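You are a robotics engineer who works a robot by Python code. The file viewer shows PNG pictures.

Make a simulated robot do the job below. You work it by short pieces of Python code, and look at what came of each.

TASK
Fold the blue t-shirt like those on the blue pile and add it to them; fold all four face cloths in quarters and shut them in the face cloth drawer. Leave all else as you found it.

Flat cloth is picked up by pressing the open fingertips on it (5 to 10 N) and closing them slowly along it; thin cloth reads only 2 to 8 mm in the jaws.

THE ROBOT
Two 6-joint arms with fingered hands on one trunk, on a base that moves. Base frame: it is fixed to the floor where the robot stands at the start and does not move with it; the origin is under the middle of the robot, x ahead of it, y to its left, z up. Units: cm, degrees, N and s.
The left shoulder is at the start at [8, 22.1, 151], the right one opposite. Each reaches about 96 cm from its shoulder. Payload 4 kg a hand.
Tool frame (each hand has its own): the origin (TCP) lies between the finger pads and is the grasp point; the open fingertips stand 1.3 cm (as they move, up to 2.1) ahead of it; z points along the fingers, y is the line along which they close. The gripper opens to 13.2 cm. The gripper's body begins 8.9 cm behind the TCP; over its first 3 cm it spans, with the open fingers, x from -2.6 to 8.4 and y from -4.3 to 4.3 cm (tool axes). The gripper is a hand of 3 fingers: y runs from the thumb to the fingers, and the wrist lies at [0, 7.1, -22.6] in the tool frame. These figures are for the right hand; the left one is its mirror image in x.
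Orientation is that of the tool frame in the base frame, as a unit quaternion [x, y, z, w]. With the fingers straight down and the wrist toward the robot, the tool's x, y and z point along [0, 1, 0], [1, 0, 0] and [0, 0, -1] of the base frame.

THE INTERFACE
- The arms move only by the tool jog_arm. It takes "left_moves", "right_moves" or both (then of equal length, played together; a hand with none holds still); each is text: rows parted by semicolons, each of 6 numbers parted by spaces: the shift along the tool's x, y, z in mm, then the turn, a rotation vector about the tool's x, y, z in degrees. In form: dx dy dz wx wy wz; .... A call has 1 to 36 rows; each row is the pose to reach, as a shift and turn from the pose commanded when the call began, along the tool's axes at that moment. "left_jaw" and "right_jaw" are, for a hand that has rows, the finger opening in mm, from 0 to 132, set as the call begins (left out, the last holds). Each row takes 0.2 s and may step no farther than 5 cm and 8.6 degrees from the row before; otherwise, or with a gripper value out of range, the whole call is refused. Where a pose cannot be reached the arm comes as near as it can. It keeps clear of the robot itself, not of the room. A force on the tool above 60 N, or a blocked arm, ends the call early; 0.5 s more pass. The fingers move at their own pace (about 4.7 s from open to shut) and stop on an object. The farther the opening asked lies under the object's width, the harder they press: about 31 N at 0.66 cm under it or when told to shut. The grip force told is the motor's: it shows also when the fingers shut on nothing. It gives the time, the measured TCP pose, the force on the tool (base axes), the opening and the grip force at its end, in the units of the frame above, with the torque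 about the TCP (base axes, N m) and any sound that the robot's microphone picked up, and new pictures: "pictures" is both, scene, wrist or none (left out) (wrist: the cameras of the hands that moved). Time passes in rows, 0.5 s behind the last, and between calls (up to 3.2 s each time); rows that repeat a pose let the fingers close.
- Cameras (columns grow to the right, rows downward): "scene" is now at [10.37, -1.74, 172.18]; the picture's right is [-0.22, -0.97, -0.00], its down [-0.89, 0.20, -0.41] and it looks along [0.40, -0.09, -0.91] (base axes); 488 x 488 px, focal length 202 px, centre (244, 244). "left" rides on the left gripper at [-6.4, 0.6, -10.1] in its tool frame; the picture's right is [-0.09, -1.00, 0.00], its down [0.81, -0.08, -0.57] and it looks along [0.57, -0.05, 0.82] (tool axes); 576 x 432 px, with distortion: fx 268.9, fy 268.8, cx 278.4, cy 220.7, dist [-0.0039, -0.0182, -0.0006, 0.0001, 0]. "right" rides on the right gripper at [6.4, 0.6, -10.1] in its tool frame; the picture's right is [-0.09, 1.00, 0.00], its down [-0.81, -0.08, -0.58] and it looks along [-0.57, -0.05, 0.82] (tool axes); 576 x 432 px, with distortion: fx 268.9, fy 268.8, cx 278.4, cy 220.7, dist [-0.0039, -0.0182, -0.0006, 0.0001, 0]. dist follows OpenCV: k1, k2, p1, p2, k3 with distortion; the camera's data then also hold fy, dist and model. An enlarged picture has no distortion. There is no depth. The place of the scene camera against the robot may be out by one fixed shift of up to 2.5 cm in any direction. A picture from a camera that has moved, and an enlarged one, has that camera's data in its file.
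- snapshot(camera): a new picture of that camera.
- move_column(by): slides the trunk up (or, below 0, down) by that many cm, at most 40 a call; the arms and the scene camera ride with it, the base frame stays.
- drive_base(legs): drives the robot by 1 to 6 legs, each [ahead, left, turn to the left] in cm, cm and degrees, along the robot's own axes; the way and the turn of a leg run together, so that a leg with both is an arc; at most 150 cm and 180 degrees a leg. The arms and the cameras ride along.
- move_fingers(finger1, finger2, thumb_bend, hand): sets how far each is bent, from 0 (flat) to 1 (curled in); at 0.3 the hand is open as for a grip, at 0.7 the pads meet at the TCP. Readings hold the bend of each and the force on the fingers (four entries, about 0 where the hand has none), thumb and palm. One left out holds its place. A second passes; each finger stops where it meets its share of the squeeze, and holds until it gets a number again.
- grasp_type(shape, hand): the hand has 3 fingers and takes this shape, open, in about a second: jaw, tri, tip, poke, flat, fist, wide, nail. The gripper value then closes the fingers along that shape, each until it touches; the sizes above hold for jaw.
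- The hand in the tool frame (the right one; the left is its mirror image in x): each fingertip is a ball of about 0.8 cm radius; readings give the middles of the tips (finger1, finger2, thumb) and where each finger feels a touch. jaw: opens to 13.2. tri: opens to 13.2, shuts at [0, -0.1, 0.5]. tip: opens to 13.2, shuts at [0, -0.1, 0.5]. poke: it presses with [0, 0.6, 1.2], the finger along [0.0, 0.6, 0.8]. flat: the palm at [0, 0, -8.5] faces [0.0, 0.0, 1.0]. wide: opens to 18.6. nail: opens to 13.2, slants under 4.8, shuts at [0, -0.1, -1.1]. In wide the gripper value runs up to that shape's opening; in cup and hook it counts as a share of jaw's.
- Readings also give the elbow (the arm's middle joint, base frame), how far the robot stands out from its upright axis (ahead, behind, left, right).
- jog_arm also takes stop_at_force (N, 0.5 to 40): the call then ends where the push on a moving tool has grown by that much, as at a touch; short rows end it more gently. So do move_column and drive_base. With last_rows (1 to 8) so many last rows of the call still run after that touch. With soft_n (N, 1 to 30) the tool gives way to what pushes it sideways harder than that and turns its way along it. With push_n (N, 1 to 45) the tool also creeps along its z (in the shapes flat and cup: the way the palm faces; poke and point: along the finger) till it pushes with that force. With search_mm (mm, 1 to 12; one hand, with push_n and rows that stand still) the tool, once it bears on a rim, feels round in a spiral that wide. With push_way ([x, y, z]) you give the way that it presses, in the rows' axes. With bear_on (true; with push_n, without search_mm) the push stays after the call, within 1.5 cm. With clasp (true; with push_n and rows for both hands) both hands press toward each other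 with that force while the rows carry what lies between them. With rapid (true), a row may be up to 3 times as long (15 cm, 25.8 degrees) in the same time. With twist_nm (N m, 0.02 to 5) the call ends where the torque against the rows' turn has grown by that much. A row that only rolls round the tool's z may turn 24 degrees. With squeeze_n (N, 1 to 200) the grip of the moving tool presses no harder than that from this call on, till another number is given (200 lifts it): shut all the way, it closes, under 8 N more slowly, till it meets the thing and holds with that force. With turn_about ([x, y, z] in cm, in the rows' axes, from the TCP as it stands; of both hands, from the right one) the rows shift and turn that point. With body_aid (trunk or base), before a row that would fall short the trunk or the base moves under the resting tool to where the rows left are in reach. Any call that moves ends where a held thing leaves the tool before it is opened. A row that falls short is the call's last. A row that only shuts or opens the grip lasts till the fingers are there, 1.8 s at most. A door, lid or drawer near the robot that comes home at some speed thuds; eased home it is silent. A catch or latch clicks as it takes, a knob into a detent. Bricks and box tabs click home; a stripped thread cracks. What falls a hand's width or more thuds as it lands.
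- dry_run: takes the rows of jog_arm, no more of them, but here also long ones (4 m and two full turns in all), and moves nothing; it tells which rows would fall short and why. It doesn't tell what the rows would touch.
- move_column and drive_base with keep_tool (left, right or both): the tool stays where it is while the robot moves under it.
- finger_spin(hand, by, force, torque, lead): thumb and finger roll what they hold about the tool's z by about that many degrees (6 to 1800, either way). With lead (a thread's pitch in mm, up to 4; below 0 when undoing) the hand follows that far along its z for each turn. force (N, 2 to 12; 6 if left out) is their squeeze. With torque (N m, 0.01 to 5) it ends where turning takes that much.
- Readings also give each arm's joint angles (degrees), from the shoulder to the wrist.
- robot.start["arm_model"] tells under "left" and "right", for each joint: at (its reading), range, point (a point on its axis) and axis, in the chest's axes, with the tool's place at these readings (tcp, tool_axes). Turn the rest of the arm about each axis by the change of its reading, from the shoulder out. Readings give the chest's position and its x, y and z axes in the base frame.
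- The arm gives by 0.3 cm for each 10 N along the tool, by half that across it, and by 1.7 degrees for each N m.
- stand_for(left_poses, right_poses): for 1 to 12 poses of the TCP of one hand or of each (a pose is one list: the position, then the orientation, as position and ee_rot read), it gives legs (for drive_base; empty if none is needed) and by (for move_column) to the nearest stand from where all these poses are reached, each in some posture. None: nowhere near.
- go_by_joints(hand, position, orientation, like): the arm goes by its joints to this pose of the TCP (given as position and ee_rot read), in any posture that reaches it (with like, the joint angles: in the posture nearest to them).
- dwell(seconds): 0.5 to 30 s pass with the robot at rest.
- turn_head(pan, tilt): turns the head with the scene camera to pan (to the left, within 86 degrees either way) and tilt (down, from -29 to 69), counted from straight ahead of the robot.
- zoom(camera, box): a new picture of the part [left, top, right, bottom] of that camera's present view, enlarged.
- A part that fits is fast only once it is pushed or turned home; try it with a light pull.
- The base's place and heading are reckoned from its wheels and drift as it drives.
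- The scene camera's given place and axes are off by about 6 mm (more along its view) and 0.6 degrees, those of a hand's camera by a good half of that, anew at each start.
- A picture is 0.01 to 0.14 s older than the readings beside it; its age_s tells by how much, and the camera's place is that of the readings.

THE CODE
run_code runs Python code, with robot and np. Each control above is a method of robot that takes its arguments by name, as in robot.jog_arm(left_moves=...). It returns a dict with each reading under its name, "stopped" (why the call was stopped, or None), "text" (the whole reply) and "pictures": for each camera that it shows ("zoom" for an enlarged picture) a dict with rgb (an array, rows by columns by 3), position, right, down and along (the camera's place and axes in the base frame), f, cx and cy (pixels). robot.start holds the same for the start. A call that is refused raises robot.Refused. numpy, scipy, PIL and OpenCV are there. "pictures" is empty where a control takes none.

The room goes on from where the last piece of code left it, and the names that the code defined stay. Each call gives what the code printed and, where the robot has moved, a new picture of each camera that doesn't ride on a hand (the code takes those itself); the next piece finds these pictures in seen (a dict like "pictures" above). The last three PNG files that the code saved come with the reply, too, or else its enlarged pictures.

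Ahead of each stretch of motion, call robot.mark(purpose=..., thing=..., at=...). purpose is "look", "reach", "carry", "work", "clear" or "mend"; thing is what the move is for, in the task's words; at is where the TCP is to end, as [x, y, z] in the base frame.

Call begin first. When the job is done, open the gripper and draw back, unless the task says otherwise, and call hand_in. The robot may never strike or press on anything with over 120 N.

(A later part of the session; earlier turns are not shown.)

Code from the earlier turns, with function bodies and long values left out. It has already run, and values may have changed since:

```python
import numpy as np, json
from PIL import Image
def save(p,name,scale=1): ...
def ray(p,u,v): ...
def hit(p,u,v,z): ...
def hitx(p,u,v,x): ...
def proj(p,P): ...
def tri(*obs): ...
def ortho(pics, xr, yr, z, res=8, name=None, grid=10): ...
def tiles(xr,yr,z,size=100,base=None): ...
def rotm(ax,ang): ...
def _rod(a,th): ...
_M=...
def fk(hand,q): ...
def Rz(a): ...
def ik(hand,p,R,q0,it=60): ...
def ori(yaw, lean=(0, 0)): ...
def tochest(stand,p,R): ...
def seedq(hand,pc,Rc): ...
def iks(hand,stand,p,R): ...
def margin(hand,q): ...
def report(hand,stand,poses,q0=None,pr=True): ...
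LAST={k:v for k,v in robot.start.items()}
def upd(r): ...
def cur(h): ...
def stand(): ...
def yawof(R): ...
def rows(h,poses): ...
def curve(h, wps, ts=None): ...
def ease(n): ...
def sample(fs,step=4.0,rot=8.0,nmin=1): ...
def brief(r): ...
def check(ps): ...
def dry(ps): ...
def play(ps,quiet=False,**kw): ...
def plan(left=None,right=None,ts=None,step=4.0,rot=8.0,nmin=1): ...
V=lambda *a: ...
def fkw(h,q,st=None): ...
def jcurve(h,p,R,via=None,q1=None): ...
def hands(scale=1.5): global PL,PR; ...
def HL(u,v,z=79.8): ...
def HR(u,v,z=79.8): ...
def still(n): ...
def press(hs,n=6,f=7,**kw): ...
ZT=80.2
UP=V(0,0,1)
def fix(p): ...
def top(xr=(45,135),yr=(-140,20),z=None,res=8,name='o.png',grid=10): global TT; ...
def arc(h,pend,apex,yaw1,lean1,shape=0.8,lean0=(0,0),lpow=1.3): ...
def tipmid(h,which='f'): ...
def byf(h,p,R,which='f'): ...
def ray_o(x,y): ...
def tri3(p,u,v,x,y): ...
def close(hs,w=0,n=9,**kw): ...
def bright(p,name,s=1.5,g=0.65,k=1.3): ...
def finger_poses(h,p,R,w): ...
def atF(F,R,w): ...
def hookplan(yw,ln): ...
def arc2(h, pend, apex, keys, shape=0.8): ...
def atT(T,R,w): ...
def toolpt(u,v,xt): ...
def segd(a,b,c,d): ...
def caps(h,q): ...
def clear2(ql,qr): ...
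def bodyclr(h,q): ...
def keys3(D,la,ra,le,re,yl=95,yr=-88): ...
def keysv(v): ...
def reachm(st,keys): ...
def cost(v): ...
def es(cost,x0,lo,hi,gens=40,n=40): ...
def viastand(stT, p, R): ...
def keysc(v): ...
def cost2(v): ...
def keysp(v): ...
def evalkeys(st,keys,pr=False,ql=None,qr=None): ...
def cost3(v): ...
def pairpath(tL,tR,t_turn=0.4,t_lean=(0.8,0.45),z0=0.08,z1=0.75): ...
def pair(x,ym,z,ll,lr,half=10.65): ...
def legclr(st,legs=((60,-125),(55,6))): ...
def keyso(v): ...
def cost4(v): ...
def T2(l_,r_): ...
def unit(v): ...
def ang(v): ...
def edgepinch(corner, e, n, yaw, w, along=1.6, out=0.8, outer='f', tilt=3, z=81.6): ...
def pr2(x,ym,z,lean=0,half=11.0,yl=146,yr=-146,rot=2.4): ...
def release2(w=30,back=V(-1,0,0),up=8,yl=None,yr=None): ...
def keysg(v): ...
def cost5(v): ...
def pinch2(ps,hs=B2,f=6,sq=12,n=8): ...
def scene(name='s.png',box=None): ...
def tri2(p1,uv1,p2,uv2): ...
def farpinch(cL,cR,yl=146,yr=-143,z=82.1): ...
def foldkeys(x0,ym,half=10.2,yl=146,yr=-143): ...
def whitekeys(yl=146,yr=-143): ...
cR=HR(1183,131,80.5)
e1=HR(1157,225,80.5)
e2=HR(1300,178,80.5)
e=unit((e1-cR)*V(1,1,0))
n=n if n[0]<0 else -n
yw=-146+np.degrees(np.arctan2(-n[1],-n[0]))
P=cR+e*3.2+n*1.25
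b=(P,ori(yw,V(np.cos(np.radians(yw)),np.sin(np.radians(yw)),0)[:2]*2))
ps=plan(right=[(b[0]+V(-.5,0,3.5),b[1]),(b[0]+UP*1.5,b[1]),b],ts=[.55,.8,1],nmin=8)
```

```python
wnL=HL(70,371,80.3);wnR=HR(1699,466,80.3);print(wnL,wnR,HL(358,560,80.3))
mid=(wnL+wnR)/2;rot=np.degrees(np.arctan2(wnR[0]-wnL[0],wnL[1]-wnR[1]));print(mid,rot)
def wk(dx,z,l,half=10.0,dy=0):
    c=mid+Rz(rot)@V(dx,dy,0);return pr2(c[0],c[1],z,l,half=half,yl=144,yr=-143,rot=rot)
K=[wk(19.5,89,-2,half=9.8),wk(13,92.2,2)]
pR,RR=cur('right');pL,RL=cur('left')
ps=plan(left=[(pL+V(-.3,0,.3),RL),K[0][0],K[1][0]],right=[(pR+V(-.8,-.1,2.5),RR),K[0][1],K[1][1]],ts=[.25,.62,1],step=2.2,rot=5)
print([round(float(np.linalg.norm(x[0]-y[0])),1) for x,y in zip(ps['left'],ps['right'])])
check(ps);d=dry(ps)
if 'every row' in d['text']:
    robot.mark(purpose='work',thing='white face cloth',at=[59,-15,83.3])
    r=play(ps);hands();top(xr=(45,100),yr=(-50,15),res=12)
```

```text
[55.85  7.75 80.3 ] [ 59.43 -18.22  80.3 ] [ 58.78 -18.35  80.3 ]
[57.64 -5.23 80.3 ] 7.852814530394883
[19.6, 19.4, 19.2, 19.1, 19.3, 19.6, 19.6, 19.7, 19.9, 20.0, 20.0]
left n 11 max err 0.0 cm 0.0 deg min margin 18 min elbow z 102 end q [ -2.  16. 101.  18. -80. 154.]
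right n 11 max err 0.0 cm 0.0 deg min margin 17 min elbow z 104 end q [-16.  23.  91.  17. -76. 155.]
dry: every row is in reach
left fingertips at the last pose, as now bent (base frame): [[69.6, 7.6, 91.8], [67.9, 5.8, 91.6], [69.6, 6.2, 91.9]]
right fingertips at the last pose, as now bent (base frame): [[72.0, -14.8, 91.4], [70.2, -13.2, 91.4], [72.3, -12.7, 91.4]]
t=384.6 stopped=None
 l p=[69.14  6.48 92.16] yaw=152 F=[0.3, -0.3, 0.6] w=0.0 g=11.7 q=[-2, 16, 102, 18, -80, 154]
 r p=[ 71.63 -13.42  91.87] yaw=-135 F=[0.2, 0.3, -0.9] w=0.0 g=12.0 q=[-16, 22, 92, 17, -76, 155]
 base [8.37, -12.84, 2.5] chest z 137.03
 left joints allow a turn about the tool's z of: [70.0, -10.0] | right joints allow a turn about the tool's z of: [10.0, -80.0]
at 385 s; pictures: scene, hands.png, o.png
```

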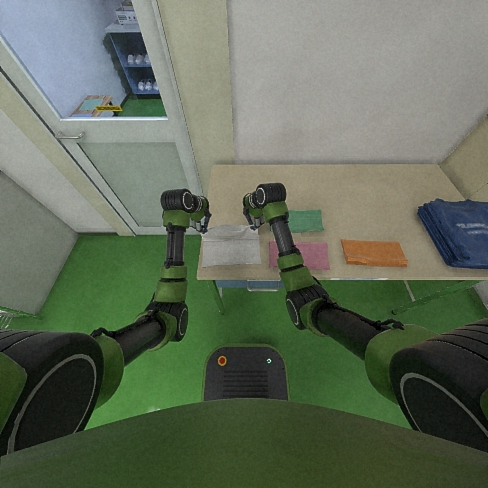

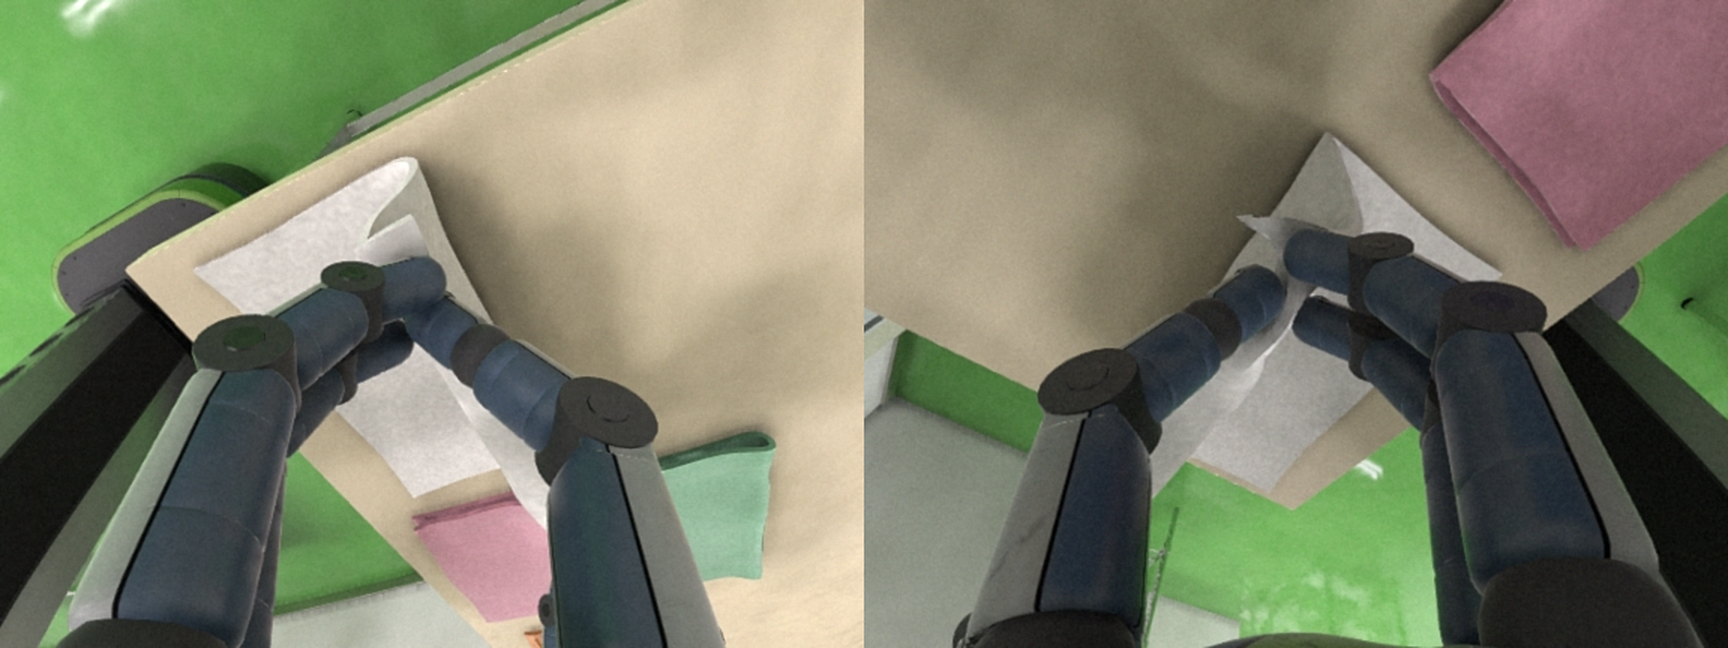

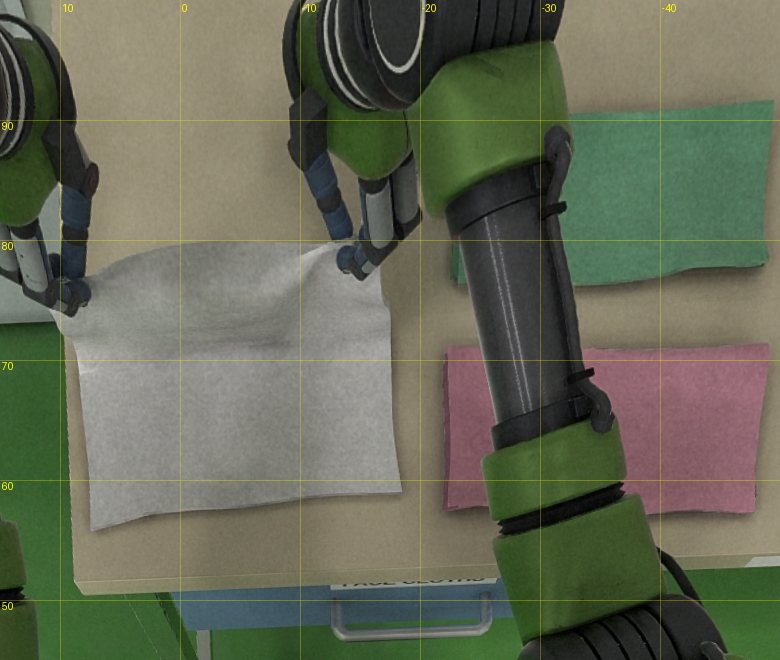

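```python
wnL=HL(194,270,80.3);wnR=HR(1502,274,80.3);print(wnL,wnR)
mid=(wnL+wnR)/2;rot=np.degrees(np.arctan2(wnR[0]-wnL[0],wnL[1]-wnR[1]));print(mid,rot)
K=[wk(6.9,89.1,14,half=10.1),wk(2.5,83.3,26,half=10.1)]
ps=plan(left=[k[0] for k in K],right=[k[1] for k in K],step=2.2,rot=5)
check(ps);d=dry(ps)
if 'every row' in d['text']:
    r=play(ps);hands();top(xr=(45,100),yr=(-50,15),res=12)
```

```text
[55.92  7.83 80.3 ] [ 59.2  -18.24  80.3 ]
[57.56 -5.21 80.3 ] 7.1605132831942315
left n 9 max err 0.0 cm 0.0 deg min margin 18 min elbow z 99 end q [ -7. -16. 114.  20. -38. 141.]
right n 9 max err 0.0 cm 0.0 deg min margin 17 min elbow z 99 end q [-22.  -9. 108.  12. -38. 150.]
dry: every row is in reach
left fingertips at the last pose, as now bent (base frame): [[59.4, 6.3, 83.2], [57.8, 4.5, 82.2], [59.3, 4.9, 83.2]]
right fingertips at the last pose, as now bent (base frame): [[61.8, -16.3, 82.9], [60.2, -14.6, 82.3], [62.1, -14.2, 83.2]]
t=387.5 stopped=None
 l p=[58.71  5.19 83.28] yaw=148 F=[-1.0, 0.8, 1.6] w=0.0 g=12.0 q=[-7, -17, 115, 20, -38, 141]
 r p=[ 61.37 -14.9   83.39] yaw=-133 F=[1.1, 0.4, -0.6] w=0.0 g=11.9 q=[-22, -9, 108, 12, -38, 149]
 base [8.37, -12.84, 2.5] chest z 137.03
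 left joints allow a turn about the tool's z of: [120.0, -10.0] | right joints allow a turn about the tool's z of: [10.0, -120.0]
at 387 s; pictures: scene, hands.png, o.png
```

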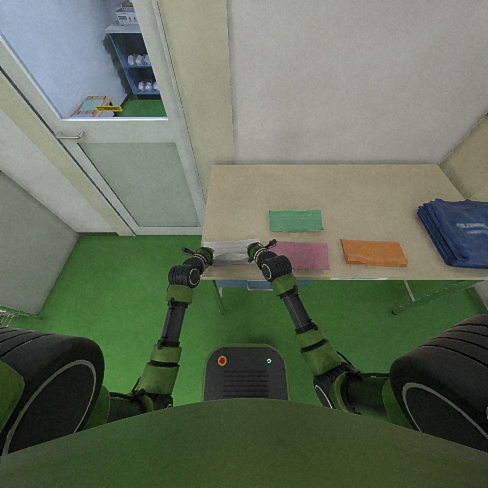

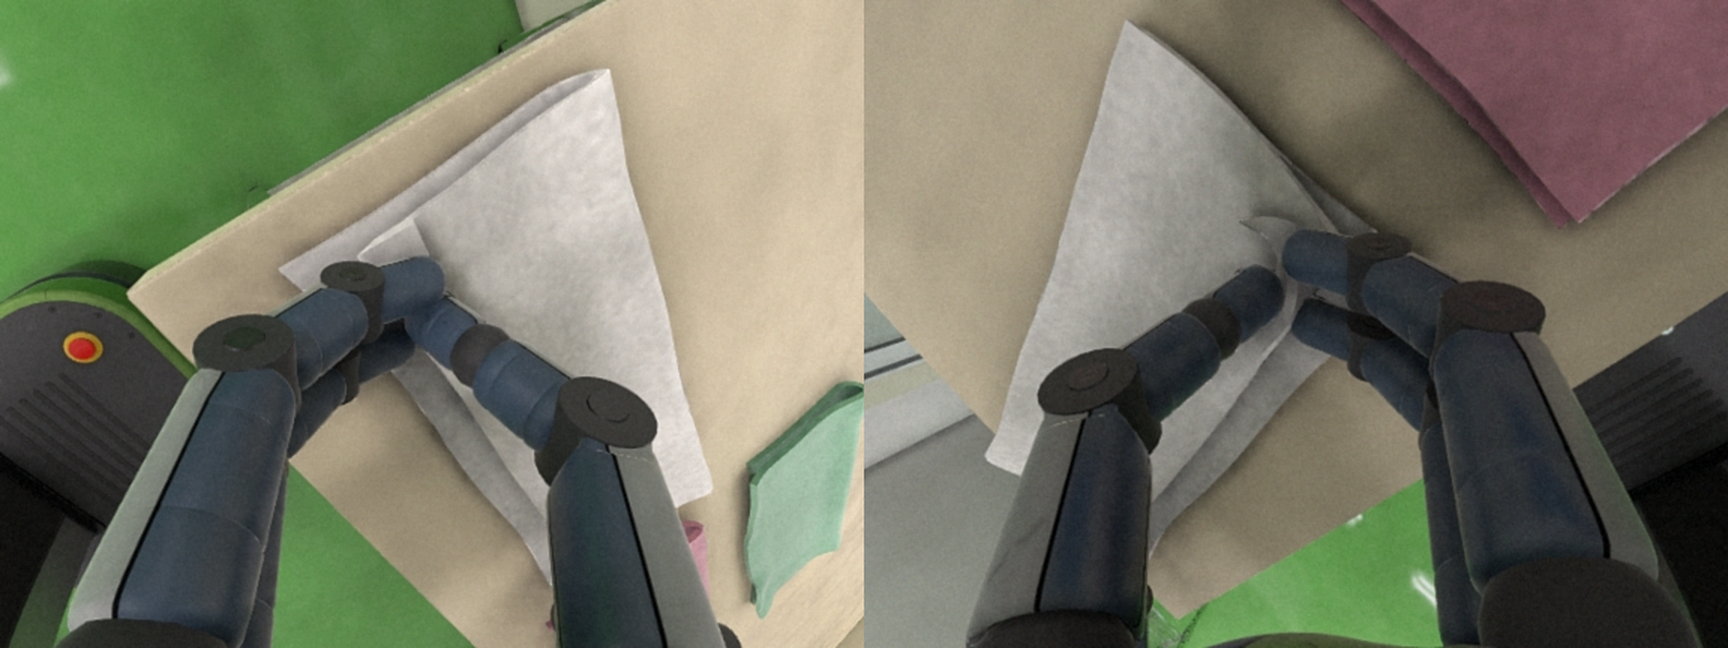

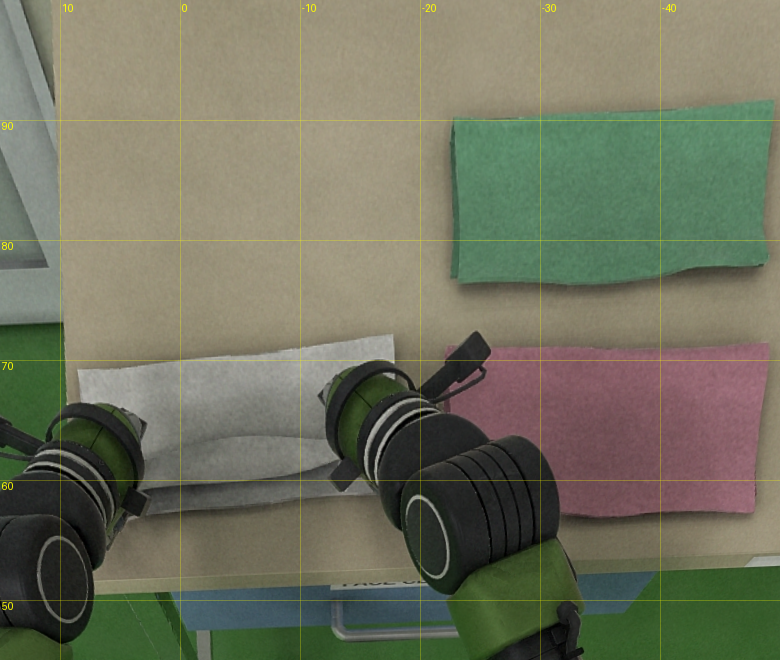

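```python
s=stand();print(s)
print({h:np.round(_M[h]['P'],1).tolist() for h in ['right']})
H0=V(50.35,-20,70.6);AX=Rz(2.4)@V(1,0,0)
def lean_x(l): return (l*AX[0],l*AX[1])
for yaw in (2.4,182.4):
  for h in ('right','left'):
    print('yaw',yaw,h)
    o=report(h,s,[(H0-AX*d_,ori(yaw,lean_x(l))) for d_,l in ((0,50),(6,38),(12,25),(18,12),(24,0),(30,-12),(35,-20))])
    print([round(bodyclr(h,x[0]),1) for x in o])
```

```text
(9.0, -12.93, 2.5, 137.03)
{'right': [[7.7, -22.0, 10.4], [7.7, -22.0, 0.0], [9.1, -22.4, -11.1], [15.8, -24.7, -36.7], [25.2, -27.9, -42.7], [46.7, -35.2, -47.7], [42.2, -35.2, -53.1]]}
yaw 2.4 right
r [ 50. -20.  71.] q [-33. -19.  99.  -6. -71.  34.] err 0.0 0.0 elb [ 11. -40. 100.] wr [ 38. -21.  91.]
r [ 44. -20.  71.] q [-35. -22. 104.   1. -84.  35.] err 0.0 0.0 elb [  9. -41. 101.] wr [ 36. -21.  93.]
r [ 38. -21.  71.] q [-36. -23. 108.   9. -97.  36.] err 0.0 0.0 elb [  9. -42. 101.] wr [ 35. -21.  94.]
r [ 32. -21.  71.] q [ -37.  -24.  108.   17. -107.   39.] err 0.0 0.0 elb [  9. -42. 101.] wr [ 35. -21.  94.]
r [ 26. -21.  71.] q [ -39.  -25.  107.   26. -113.   43.] err 0.0 0.0 elb [  8. -43. 101.] wr [ 33. -21.  93.]
r [ 20. -21.  71.] q [ -42.  -26.  104.   36. -115.   47.] err 0.8 2.1 elb [  8. -44. 102.] wr [ 32. -21.  91.]
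r [ 15. -21.  71.] q [ -46.  -27.  102.   45. -115.   51.] err 0.6 1.4 elb [  9. -45. 102.] wr [ 30. -21.  89.]
[np.float64(2.2), np.float64(2.2), np.float64(1.6), np.float64(1.2), np.float64(0.0), np.float64(-3.0), np.float64(-4.5)]
yaw 2.4 left
l [ 50. -20.  71.] q [-57.   0.  81.  -9. -76.  58.] err 0.0 0.0 elb [ 18.   6. 100.] wr [ 38. -21.  91.]
l [ 44. -20.  71.] q [-59.  -2.  87.   2. -86.  58.] err 0.0 0.0 elb [17.  7. 99.] wr [ 36. -21.  93.]
l [ 38. -21.  71.] q [-60.  -3.  90.  13. -95.  60.] err 0.0 0.0 elb [17.  8. 99.] wr [ 35. -21.  94.]
l [ 32. -21.  71.] q [ -61.   -3.   91.   25. -101.   62.] err 0.0 0.0 elb [17.  8. 99.] wr [ 35. -21.  94.]
l [ 26. -21.  71.] q [ -62.   -4.   90.   36. -104.   66.] err 0.0 0.0 elb [16.  9. 99.] wr [ 33. -21.  93.]
l [ 20. -21.  71.] q [ -64.   -4.   87.   47. -105.   68.] err 0.0 0.0 elb [16.  9. 99.] wr [ 32. -21.  91.]
l [ 15. -21.  71.] q [ -68.   -5.   84.   56. -103.   69.] err 0.0 0.0 elb [16.  9. 99.] wr [ 30. -21.  89.]
[np.float64(-3.6), np.float64(-3.4), np.float64(-3.1), np.float64(-3.2), np.float64(-3.7), np.float64(-4.3), np.float64(-5.2)]
yaw 182.4 right
r [ 50. -20.  71.] q [ -49.  -21.   80. -114.  -56.  -51.] err 0.0 0.0 elb [ 12. -42. 101.] wr [ 29. -21.  80.]
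r [ 44. -20.  71.] q [-60. -28.  92. -91. -58. -67.] err 0.0 0.0 elb [ 11. -47. 102.] wr [ 25. -21.  84.]
r [ 38. -21.  71.] q [-68. -32. 102. -71. -63. -79.] err 0.0 0.0 elb [ 12. -50. 103.] wr [ 22. -21.  88.]
r [ 32. -21.  71.] q [-75. -35. 109. -55. -69. -86.] err 0.0 0.0 elb [ 14. -52. 104.] wr [ 21. -21.  91.]
r [ 26. -21.  71.] q [-81. -36. 113. -41. -74. -88.] err 0.0 0.0 elb [ 16. -54. 105.] wr [ 19. -21.  93.]
r [ 20. -21.  71.] q [-86. -37. 115. -29. -78. -88.] err 0.0 0.0 elb [ 17. -54. 105.] wr [ 18. -21.  94.]
r [ 15. -21.  71.] q [-93. -37. 115. -20. -80. -83.] err 0.0 0.0 elb [ 20. -54. 105.] wr [ 16. -21.  94.]
[np.float64(-0.7), np.float64(-0.9), np.float64(-4.0), np.float64(-5.0), np.float64(-5.0), np.float64(-5.0), np.float64(-5.0)]
yaw 182.4 left
l [ 50. -20.  71.] q [ -70.    2.   59. -100.  -72.  -59.] err 0.0 0.0 elb [ 18.   5. 100.] wr [ 29. -21.  80.]
l [ 44. -20.  71.] q [-76.  -4.  74. -83. -73. -72.] err 0.0 0.0 elb [16.  8. 99.] wr [ 25. -21.  84.]
l [ 38. -21.  71.] q [-80.  -7.  85. -67. -76. -82.] err 0.0 0.0 elb [16. 11. 99.] wr [ 22. -21.  88.]
l [ 32. -21.  71.] q [-83.  -9.  92. -53. -80. -88.] err 0.0 0.0 elb [15. 12. 99.] wr [ 21. -21.  91.]
l [ 26. -21.  71.] q [-86. -10.  96. -40. -84. -90.] err 0.0 0.0 elb [16. 12. 99.] wr [ 19. -21.  93.]
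l [ 20. -21.  71.] q [-88. -10.  98. -28. -87. -90.] err 0.0 0.0 elb [16. 13. 99.] wr [ 18. -21.  94.]
l [ 15. -21.  71.] q [-91. -10.  98. -20. -88. -88.] err 0.0 0.0 elb [16. 13. 99.] wr [ 16. -21.  94.]
[np.float64(-5.2), np.float64(-6.0), np.float64(-5.4), np.float64(-5.0), np.float64(-5.0), np.float64(-5.0), np.float64(-5.0)]
at 387 s; pictures: none, as the robot has not moved
```

```python
pL,RL=cur('left');pR,RR=cur('right')
Rg=ori(2.4,lean_x(50));pre=(H0-Rg[:,2]*7,Rg)
parkL=(V(57,10,99),ori(115,(0,0)))
ps=plan(left=[(pL+V(-.3,0,.3),RL),(pL+V(-1.2,0,2),RL),(pL+V(-1,0.5,7),ori(146,(14,0))),(V(57,8.5,96),ori(128,(4,0))),parkL],
        right=[(pR+V(-.3,0,.3),RR),(pR+V(-1.2,0,2),RR),(pR+V(-1.7,-.2,7),ori(-128,(20,0))),(V(48,-19,88),ori(-62,(32,0))),pre],ts=[.12,.21,.34,.66,1],nmin=10)
check(ps);d=dry(ps);print([np.round(p[0],1).tolist() for p in ps['right']])
seq=ps['right'][::2]+[(H0-AX*d_,ori(2.4,lean_x(l))) for d_,l in ((0,50),(6,38),(12,25),(18,13),(24,2),(27,0),(30,0))]
print(len(seq));d=dry({'right':seq})
```

```text
left n 28 max err 0.0 cm 0.1 deg min margin 1 min elbow z 99 end q [   8.   11.  121.   43. -114.  129.]
right n 28 max err 0.0 cm 0.0 deg min margin 15 min elbow z 99 end q [-41. -27. 112.  -7. -77.  42.]
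dry: every row is in reach
left fingertips at the last pose, as now bent (base frame): [[58.1, 10.5, 98.6], [55.7, 10.2, 98.5], [57.3, 9.5, 98.7]]
right fingertips at the last pose, as now bent (base frame): [[45.8, -19.0, 75.3], [45.9, -21.4, 75.4], [44.8, -20.2, 74.0]]
[[61.4, -14.9, 83.4], [61.3, -14.9, 83.4], [61.2, -14.9, 83.5], [61.1, -14.9, 83.7], [60.7, -14.9, 84.2], [60.3, -14.9, 85.1], [60.1, -14.9, 86.3], [59.9, -15.0, 88.2], [59.8, -15.0, 89.9], [59.6, -15.1, 90.4], [58.9, -15.4, 90.3], [57.6, -15.8, 90.2], [56.0, -16.3, 90.0], [54.2, -16.9, 89.7], [52.3, -17.5, 89.4], [50.6, -18.1, 89.0], [49.1, -18.6, 88.6], [48.1, -18.9, 88.1], [47.6, -19.2, 87.5], [47.1, -19.4, 86.7], [46.6, -19.6, 85.6], [46.2, -19.7, 84.3], [45.8, -19.9, 82.9], [45.5, -20.0, 81.2], [45.2, -20.1, 79.4], [45.1, -20.2, 77.5], [45.0, -20.2, 75.9], [45.0, -20.2, 75.1]]
21
dry: every row is in reach
right fingertips at the last pose, as now bent (base frame): [[21.1, -20.0, 70.0], [21.2, -22.4, 70.0], [19.5, -21.3, 70.0]]
at 387 s; pictures: scene
```

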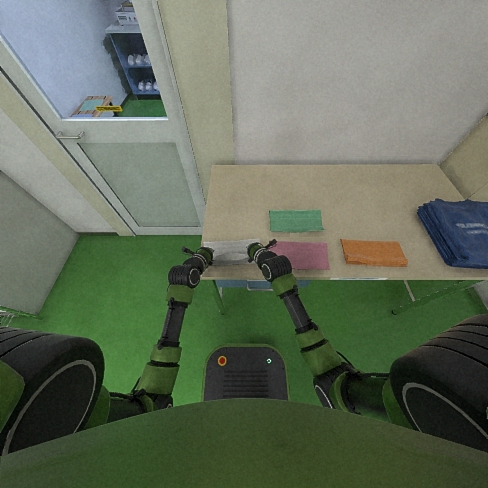

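```python
parkL=(V(59,8,94),ori(118,(6,0)))
ps=plan(left=[(pL+V(-.3,0,.3),RL),(pL+V(-1.2,0,2),RL),(pL+V(-1,0.5,7),ori(146,(14,0))),(V(58.5,7,93),ori(130,(8,0))),parkL],
        right=[(pR+V(-.3,0,.3),RR),(pR+V(-1.2,0,2),RR),(pR+V(-1.7,-.2,7),ori(-128,(20,0))),(V(48,-19,88),ori(-62,(32,0))),pre],ts=[.12,.21,.34,.66,1],nmin=10)
d=dry(ps)
if 'every row' in d['text']:
    robot.mark(purpose='clear',thing='white face cloth',at=[59.6,-15.1,90.4])
    r=play({h:p[:9] for h,p in ps.items()},quiet=True,left_jaw=30,right_jaw=30)
    hands();Image.open('hands.png').save('before.png')
    robot.mark(purpose='reach',thing='face cloth drawer',at=[float(v) for v in H0])
    r=play({h:p[9:] for h,p in ps.items()},right_jaw=42)
    hands();top(xr=(40,100),yr=(-85,15),res=10)
```

```text
dry: every row is in reach
left fingertips at the last pose, as now bent (base frame): [[60.1, 8.6, 93.7], [57.7, 8.1, 93.4], [59.3, 7.5, 93.7]]
right fingertips at the last pose, as now bent (base frame): [[45.8, -19.0, 75.3], [45.9, -21.4, 75.4], [44.8, -20.2, 74.0]]
t=395.9 stopped=None
 l p=[58.98  8.03 93.99] yaw=118 F=[-0.4, 0.3, 0.5] w=3.02 g=0.0 q=[5, 5, 119, 38, -99, 124]
 r p=[ 44.94 -20.34  75.1 ] yaw=2 F=[2.6, 0.1, -0.1] w=4.17 g=0.1 q=[-41, -27, 112, -6, -78, 42]
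 base [8.37, -12.84, 2.5] chest z 137.03
 left joints allow a turn about the tool's z of: [20.0, -50.0] | right joints allow a turn about the tool's z of: [100.0, -240.0]
at 396 s; pictures: scene, before.png, hands.png, o.png
```

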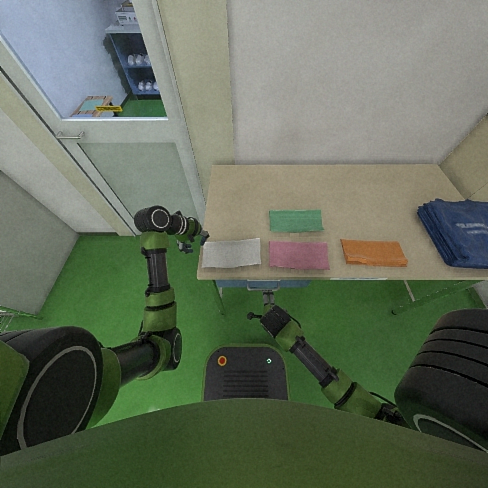

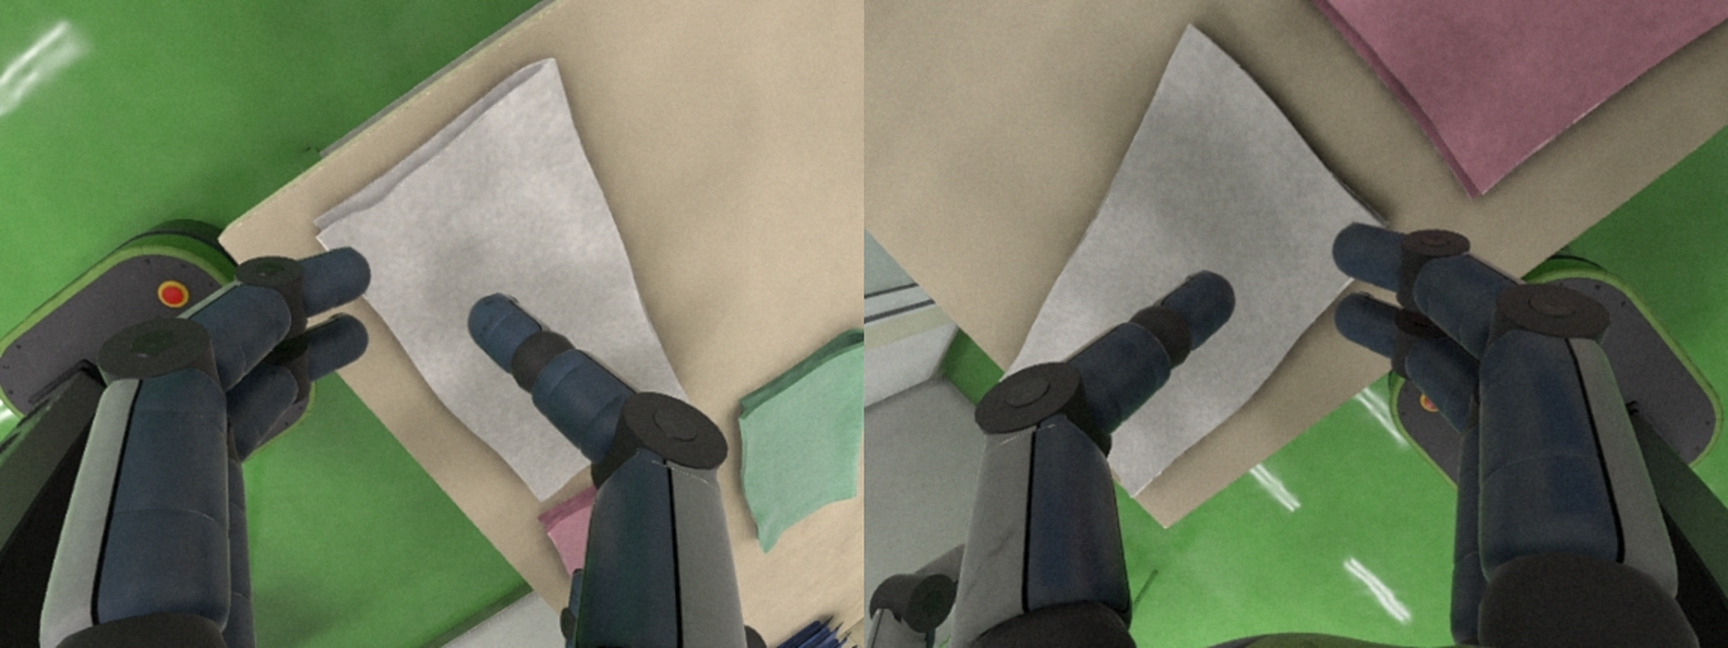

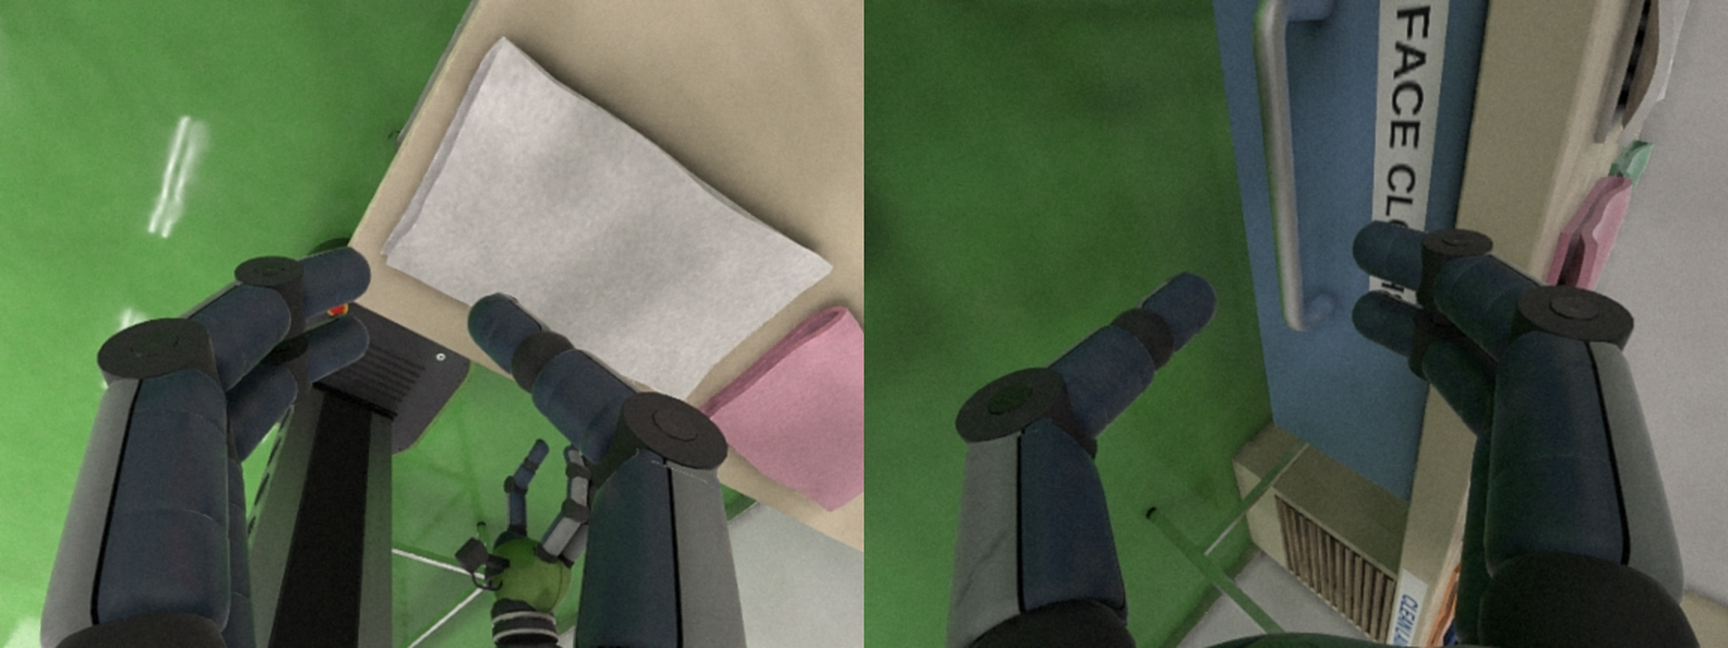

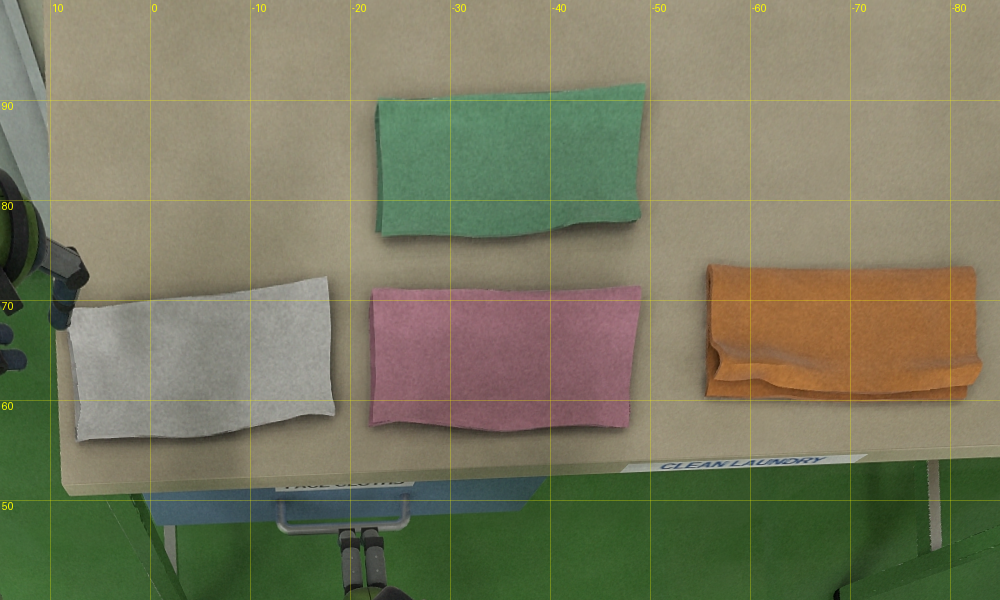

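```python
S=fix(robot.snapshot(camera='scene')['pictures']['scene'])
def sp(x,y,z=None):
    u=proj(S,[[x,y,ZT if z is None else z]])[0];return (S,float(u[0]),float(u[1]))
def rp(u,v): return (PR,(u-864)/1.5,v/1.5)
def lp(u,v): return (PL,u/1.5,v/1.5)
print('bar right',tri(sp(47.75,-25.3),rp(1295,320)))
print('bar left',tri(sp(47.3,-13.3),rp(1272,8)))
print('post right',tri(sp(50.3,-25.5),rp(1324,304)))
print('panel lower right',tri(sp(49.0,-37.2),rp(1273,420)))
for q in (H0,H0+V(0,-7,0),H0+V(0,6,0)): print(np.array(proj(PR,[q])[0])*1.5+np.array([864,0]))
```

```text
bar right (array([ 52.05, -26.75,  69.19]), [0.45, 0.45])
bar left (array([ 50.57, -12.92,  70.64]), [0.48, 0.48])
post right (array([ 54.86, -26.96,  69.27]), [0.42, 0.42])
panel lower right (array([ 56.3 , -42.65,  61.96]), [0.49, 0.49])
[1283.4   224.23]
[1291.59  352.95]
[1272.99   61.14]
at 396 s; pictures: none, as the robot has not moved
```

```python
H0=V(50.9,-20.2,70.15)
PR0=PR
ps=plan(right=[(H0,Rg)],step=1.6)
r=play(ps,stop_at_force=8);hands()
```

```text
t=399.5 stopped=None
 l p=[59.    8.04 93.97] yaw=118 F=[-0.8, 0.6, 0.8] w=3.02 g=0.0 q=[5, 5, 119, 38, -99, 124]
 r p=[ 50.95 -20.22  70.2 ] yaw=3 F=[1.8, 0.3, -0.6] w=4.17 g=0.1 q=[-32, -18, 98, -6, -71, 33]
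 base [8.37, -12.84, 2.5] chest z 137.03
 right joints allow a turn about the tool's z of: [100.0, -220.0]
at 399 s; pictures: scene, hands.png
```

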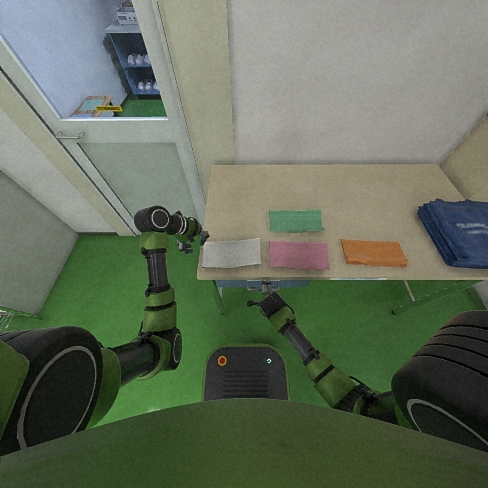

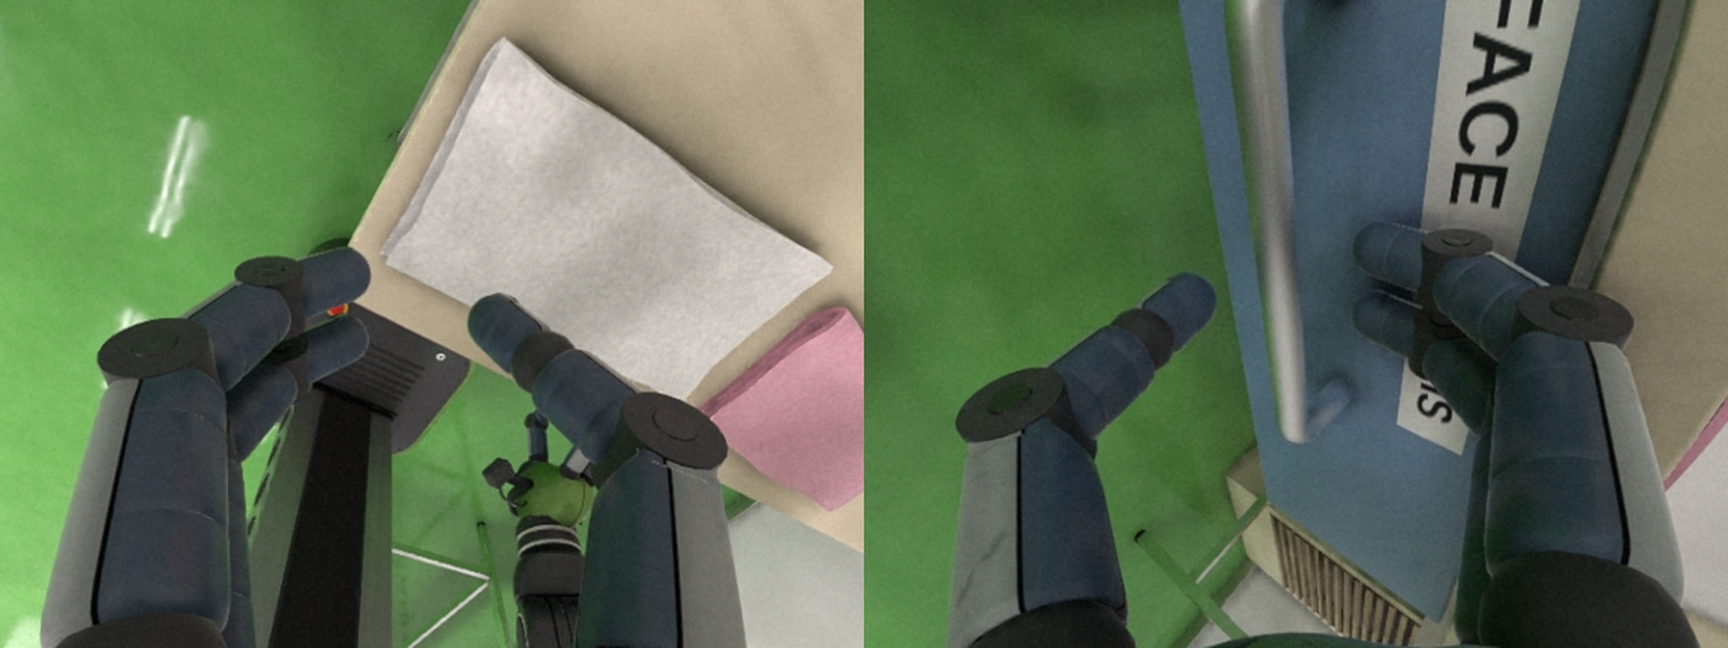

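```python
def rp0(u,v): return (PR0,(u-864)/1.5,v/1.5)
Xc,e_=tri(rp0(1294,322),rp(1295,432));print('corner',Xc,e_)
Xp,e_=tri(rp0(1324,304),rp(1338,388));print('post',Xp,e_)
print('label corner',tri(rp0(1273,420),rp(1268,498)))
p,R=cur('right');print('bar in tool',R.T@(Xc-p))
# width of the bar in the two views
for P_,(u0,u1,v) in ((PR0,(1268,1294,150)),(PR,(1256,1295,200))):
    o,d0=ray(P_,(u0-864)/1.5,v/1.5);o,d1=ray(P_,(u1-864)/1.5,v/1.5);print(np.arccos(d0@d1),o,unit(d0+d1))
```

```text
corner [ 51.28 -25.7   70.12] [0.02, 0.02]
post [ 55.02 -26.51  69.51] [0.1, 0.1]
label corner (array([ 55.07, -39.98,  63.83]), [0.06, 0.06])
bar in tool [-5.49 -0.04  0.13]
0.05883032965524044 [ 37.3  -14.3   82.12] [ 0.98 -0.2   0.  ]
0.09189339204337606 [ 43.26 -14.1   77.12] [ 0.94 -0.34  0.  ]
at 399 s; pictures: none, as the robot has not moved
```

```python
p,R=cur('right')
BAR=p+R@V(0,-0.03,0.2)
ps=plan(right=[(p+R@V(0,0,0.65),R)],nmin=8)
r=play(ps,right_jaw=0,squeeze_n=20);hands()
print(LAST['right_fingertips'],LAST['right_finger forces'])
```

```text
t=403.0 stopped=None
 l p=[58.92  8.04 93.98] yaw=118 F=[0.3, 0.8, 0.3] w=3.02 g=0.0 q=[5, 5, 119, 38, -99, 124]
 r p=[ 51.43 -20.22  69.55] yaw=3 F=[0.8, 1.4, -5.3] w=0.38 g=20.0 q=[-32, -18, 96, -6, -70, 33]
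 base [8.36, -12.84, 2.5] chest z 137.02
 right joints allow a turn about the tool's z of: [100.0, -220.0]
[[1.22, 0.11, 0.13], [-1.21, 0.0, 0.21], [-0.02, -0.77, 0.13]] [3.5, 3.5, 0.0, 0.0, 15.1, 0.0]
at 403 s; pictures: scene, hands.png
```

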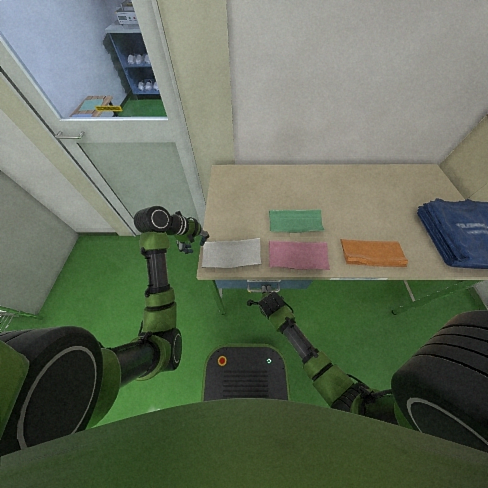

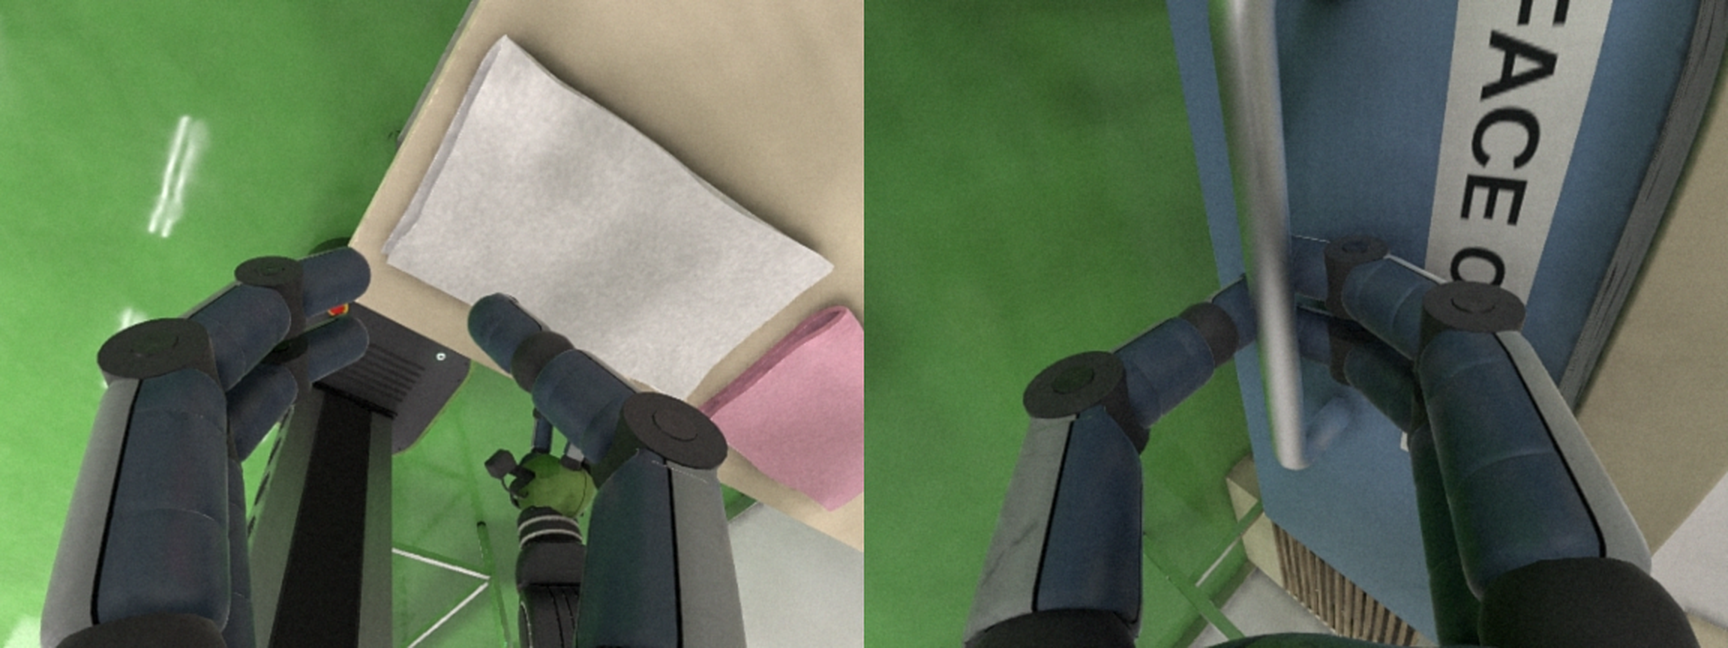

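```python
bt=V(0,-0.3,-1.1);p,R=cur('right');BAR=p+R@bt;print(BAR)
def lean_at(d): return float(np.interp(d,[0,3,12,18,24,27,40],[50,47,27,14,3,0,0]))
def pullpose(d):
    R=ori(2.5,lean_x(lean_at(d)));return (BAR-AX*d-R@bt,R)
robot.mark(purpose='work',thing='face cloth drawer',at=[float(v) for v in pullpose(26)[0]])
ps={'right':[pullpose(d) for d in np.linspace(0,18,19)[1:]]}
d=dry(ps)
r=play(ps,stop_at_force=22);hands();scene(box=[170,220,370,420]);print(r['text'][-600:])
```

```text
[ 50.4  -20.26  70.03]
dry: every row is in reach
right fingertips at the last pose, as now bent (base frame): [[33.1, -19.7, 69.0], [33.2, -22.1, 69.0], [32.3, -20.9, 68.9]]
t=410.8 stopped=None
 l p=[58.92  8.02 93.98] yaw=118 F=[0.0, 0.7, 0.3] w=3.02 g=0.0 q=[5, 5, 119, 38, -99, 124]
 r p=[ 33.14 -20.89  69.04] yaw=3 F=[3.9, 0.1, -2.7] w=0.0 g=19.8 q=[-38, -25, 106, 15, -101, 39]
 base [8.37, -12.84, 2.5] chest z 137.03
 right joints allow a turn about the tool's z of: [110.0, -220.0]

right_fingertips: [[1.16, 0.21, 0.38], [-1.23, 0.23, 0.35], [-0.02, -0.44, 0.21]]
right_touch: [[0.99, 0.4, -0.32], [-0.96, 0.38, -0.22], [0.03, -0.14, -0.2]]
right_joint angles: [-38.4, -24.6, 0.0, 106.4, 15.1, -100.9, 38.6]
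right_elbow: [8.5, -42.6, 101.4]
right joints allow a turn about the tool's z of: [110.0, -220.0]
trunk travel left (down, up): [-62.3, 21.7]
robot x, y, heading: [8.37, -12.84, 2.5]
stands out: [58.0, 29.0, 31.0, 37.0]
chest position: [9.05, -12.95, 137.03]
chest axes: [[0.9991, 0.0416, -0.0017], [-0.0416, 0.9991, 0.0001], [0.0017, 0.0, 1.0]]
head pan, tilt: [0.1, 57.9]
at 411 s; pictures: scene, hands.png, s.png
```

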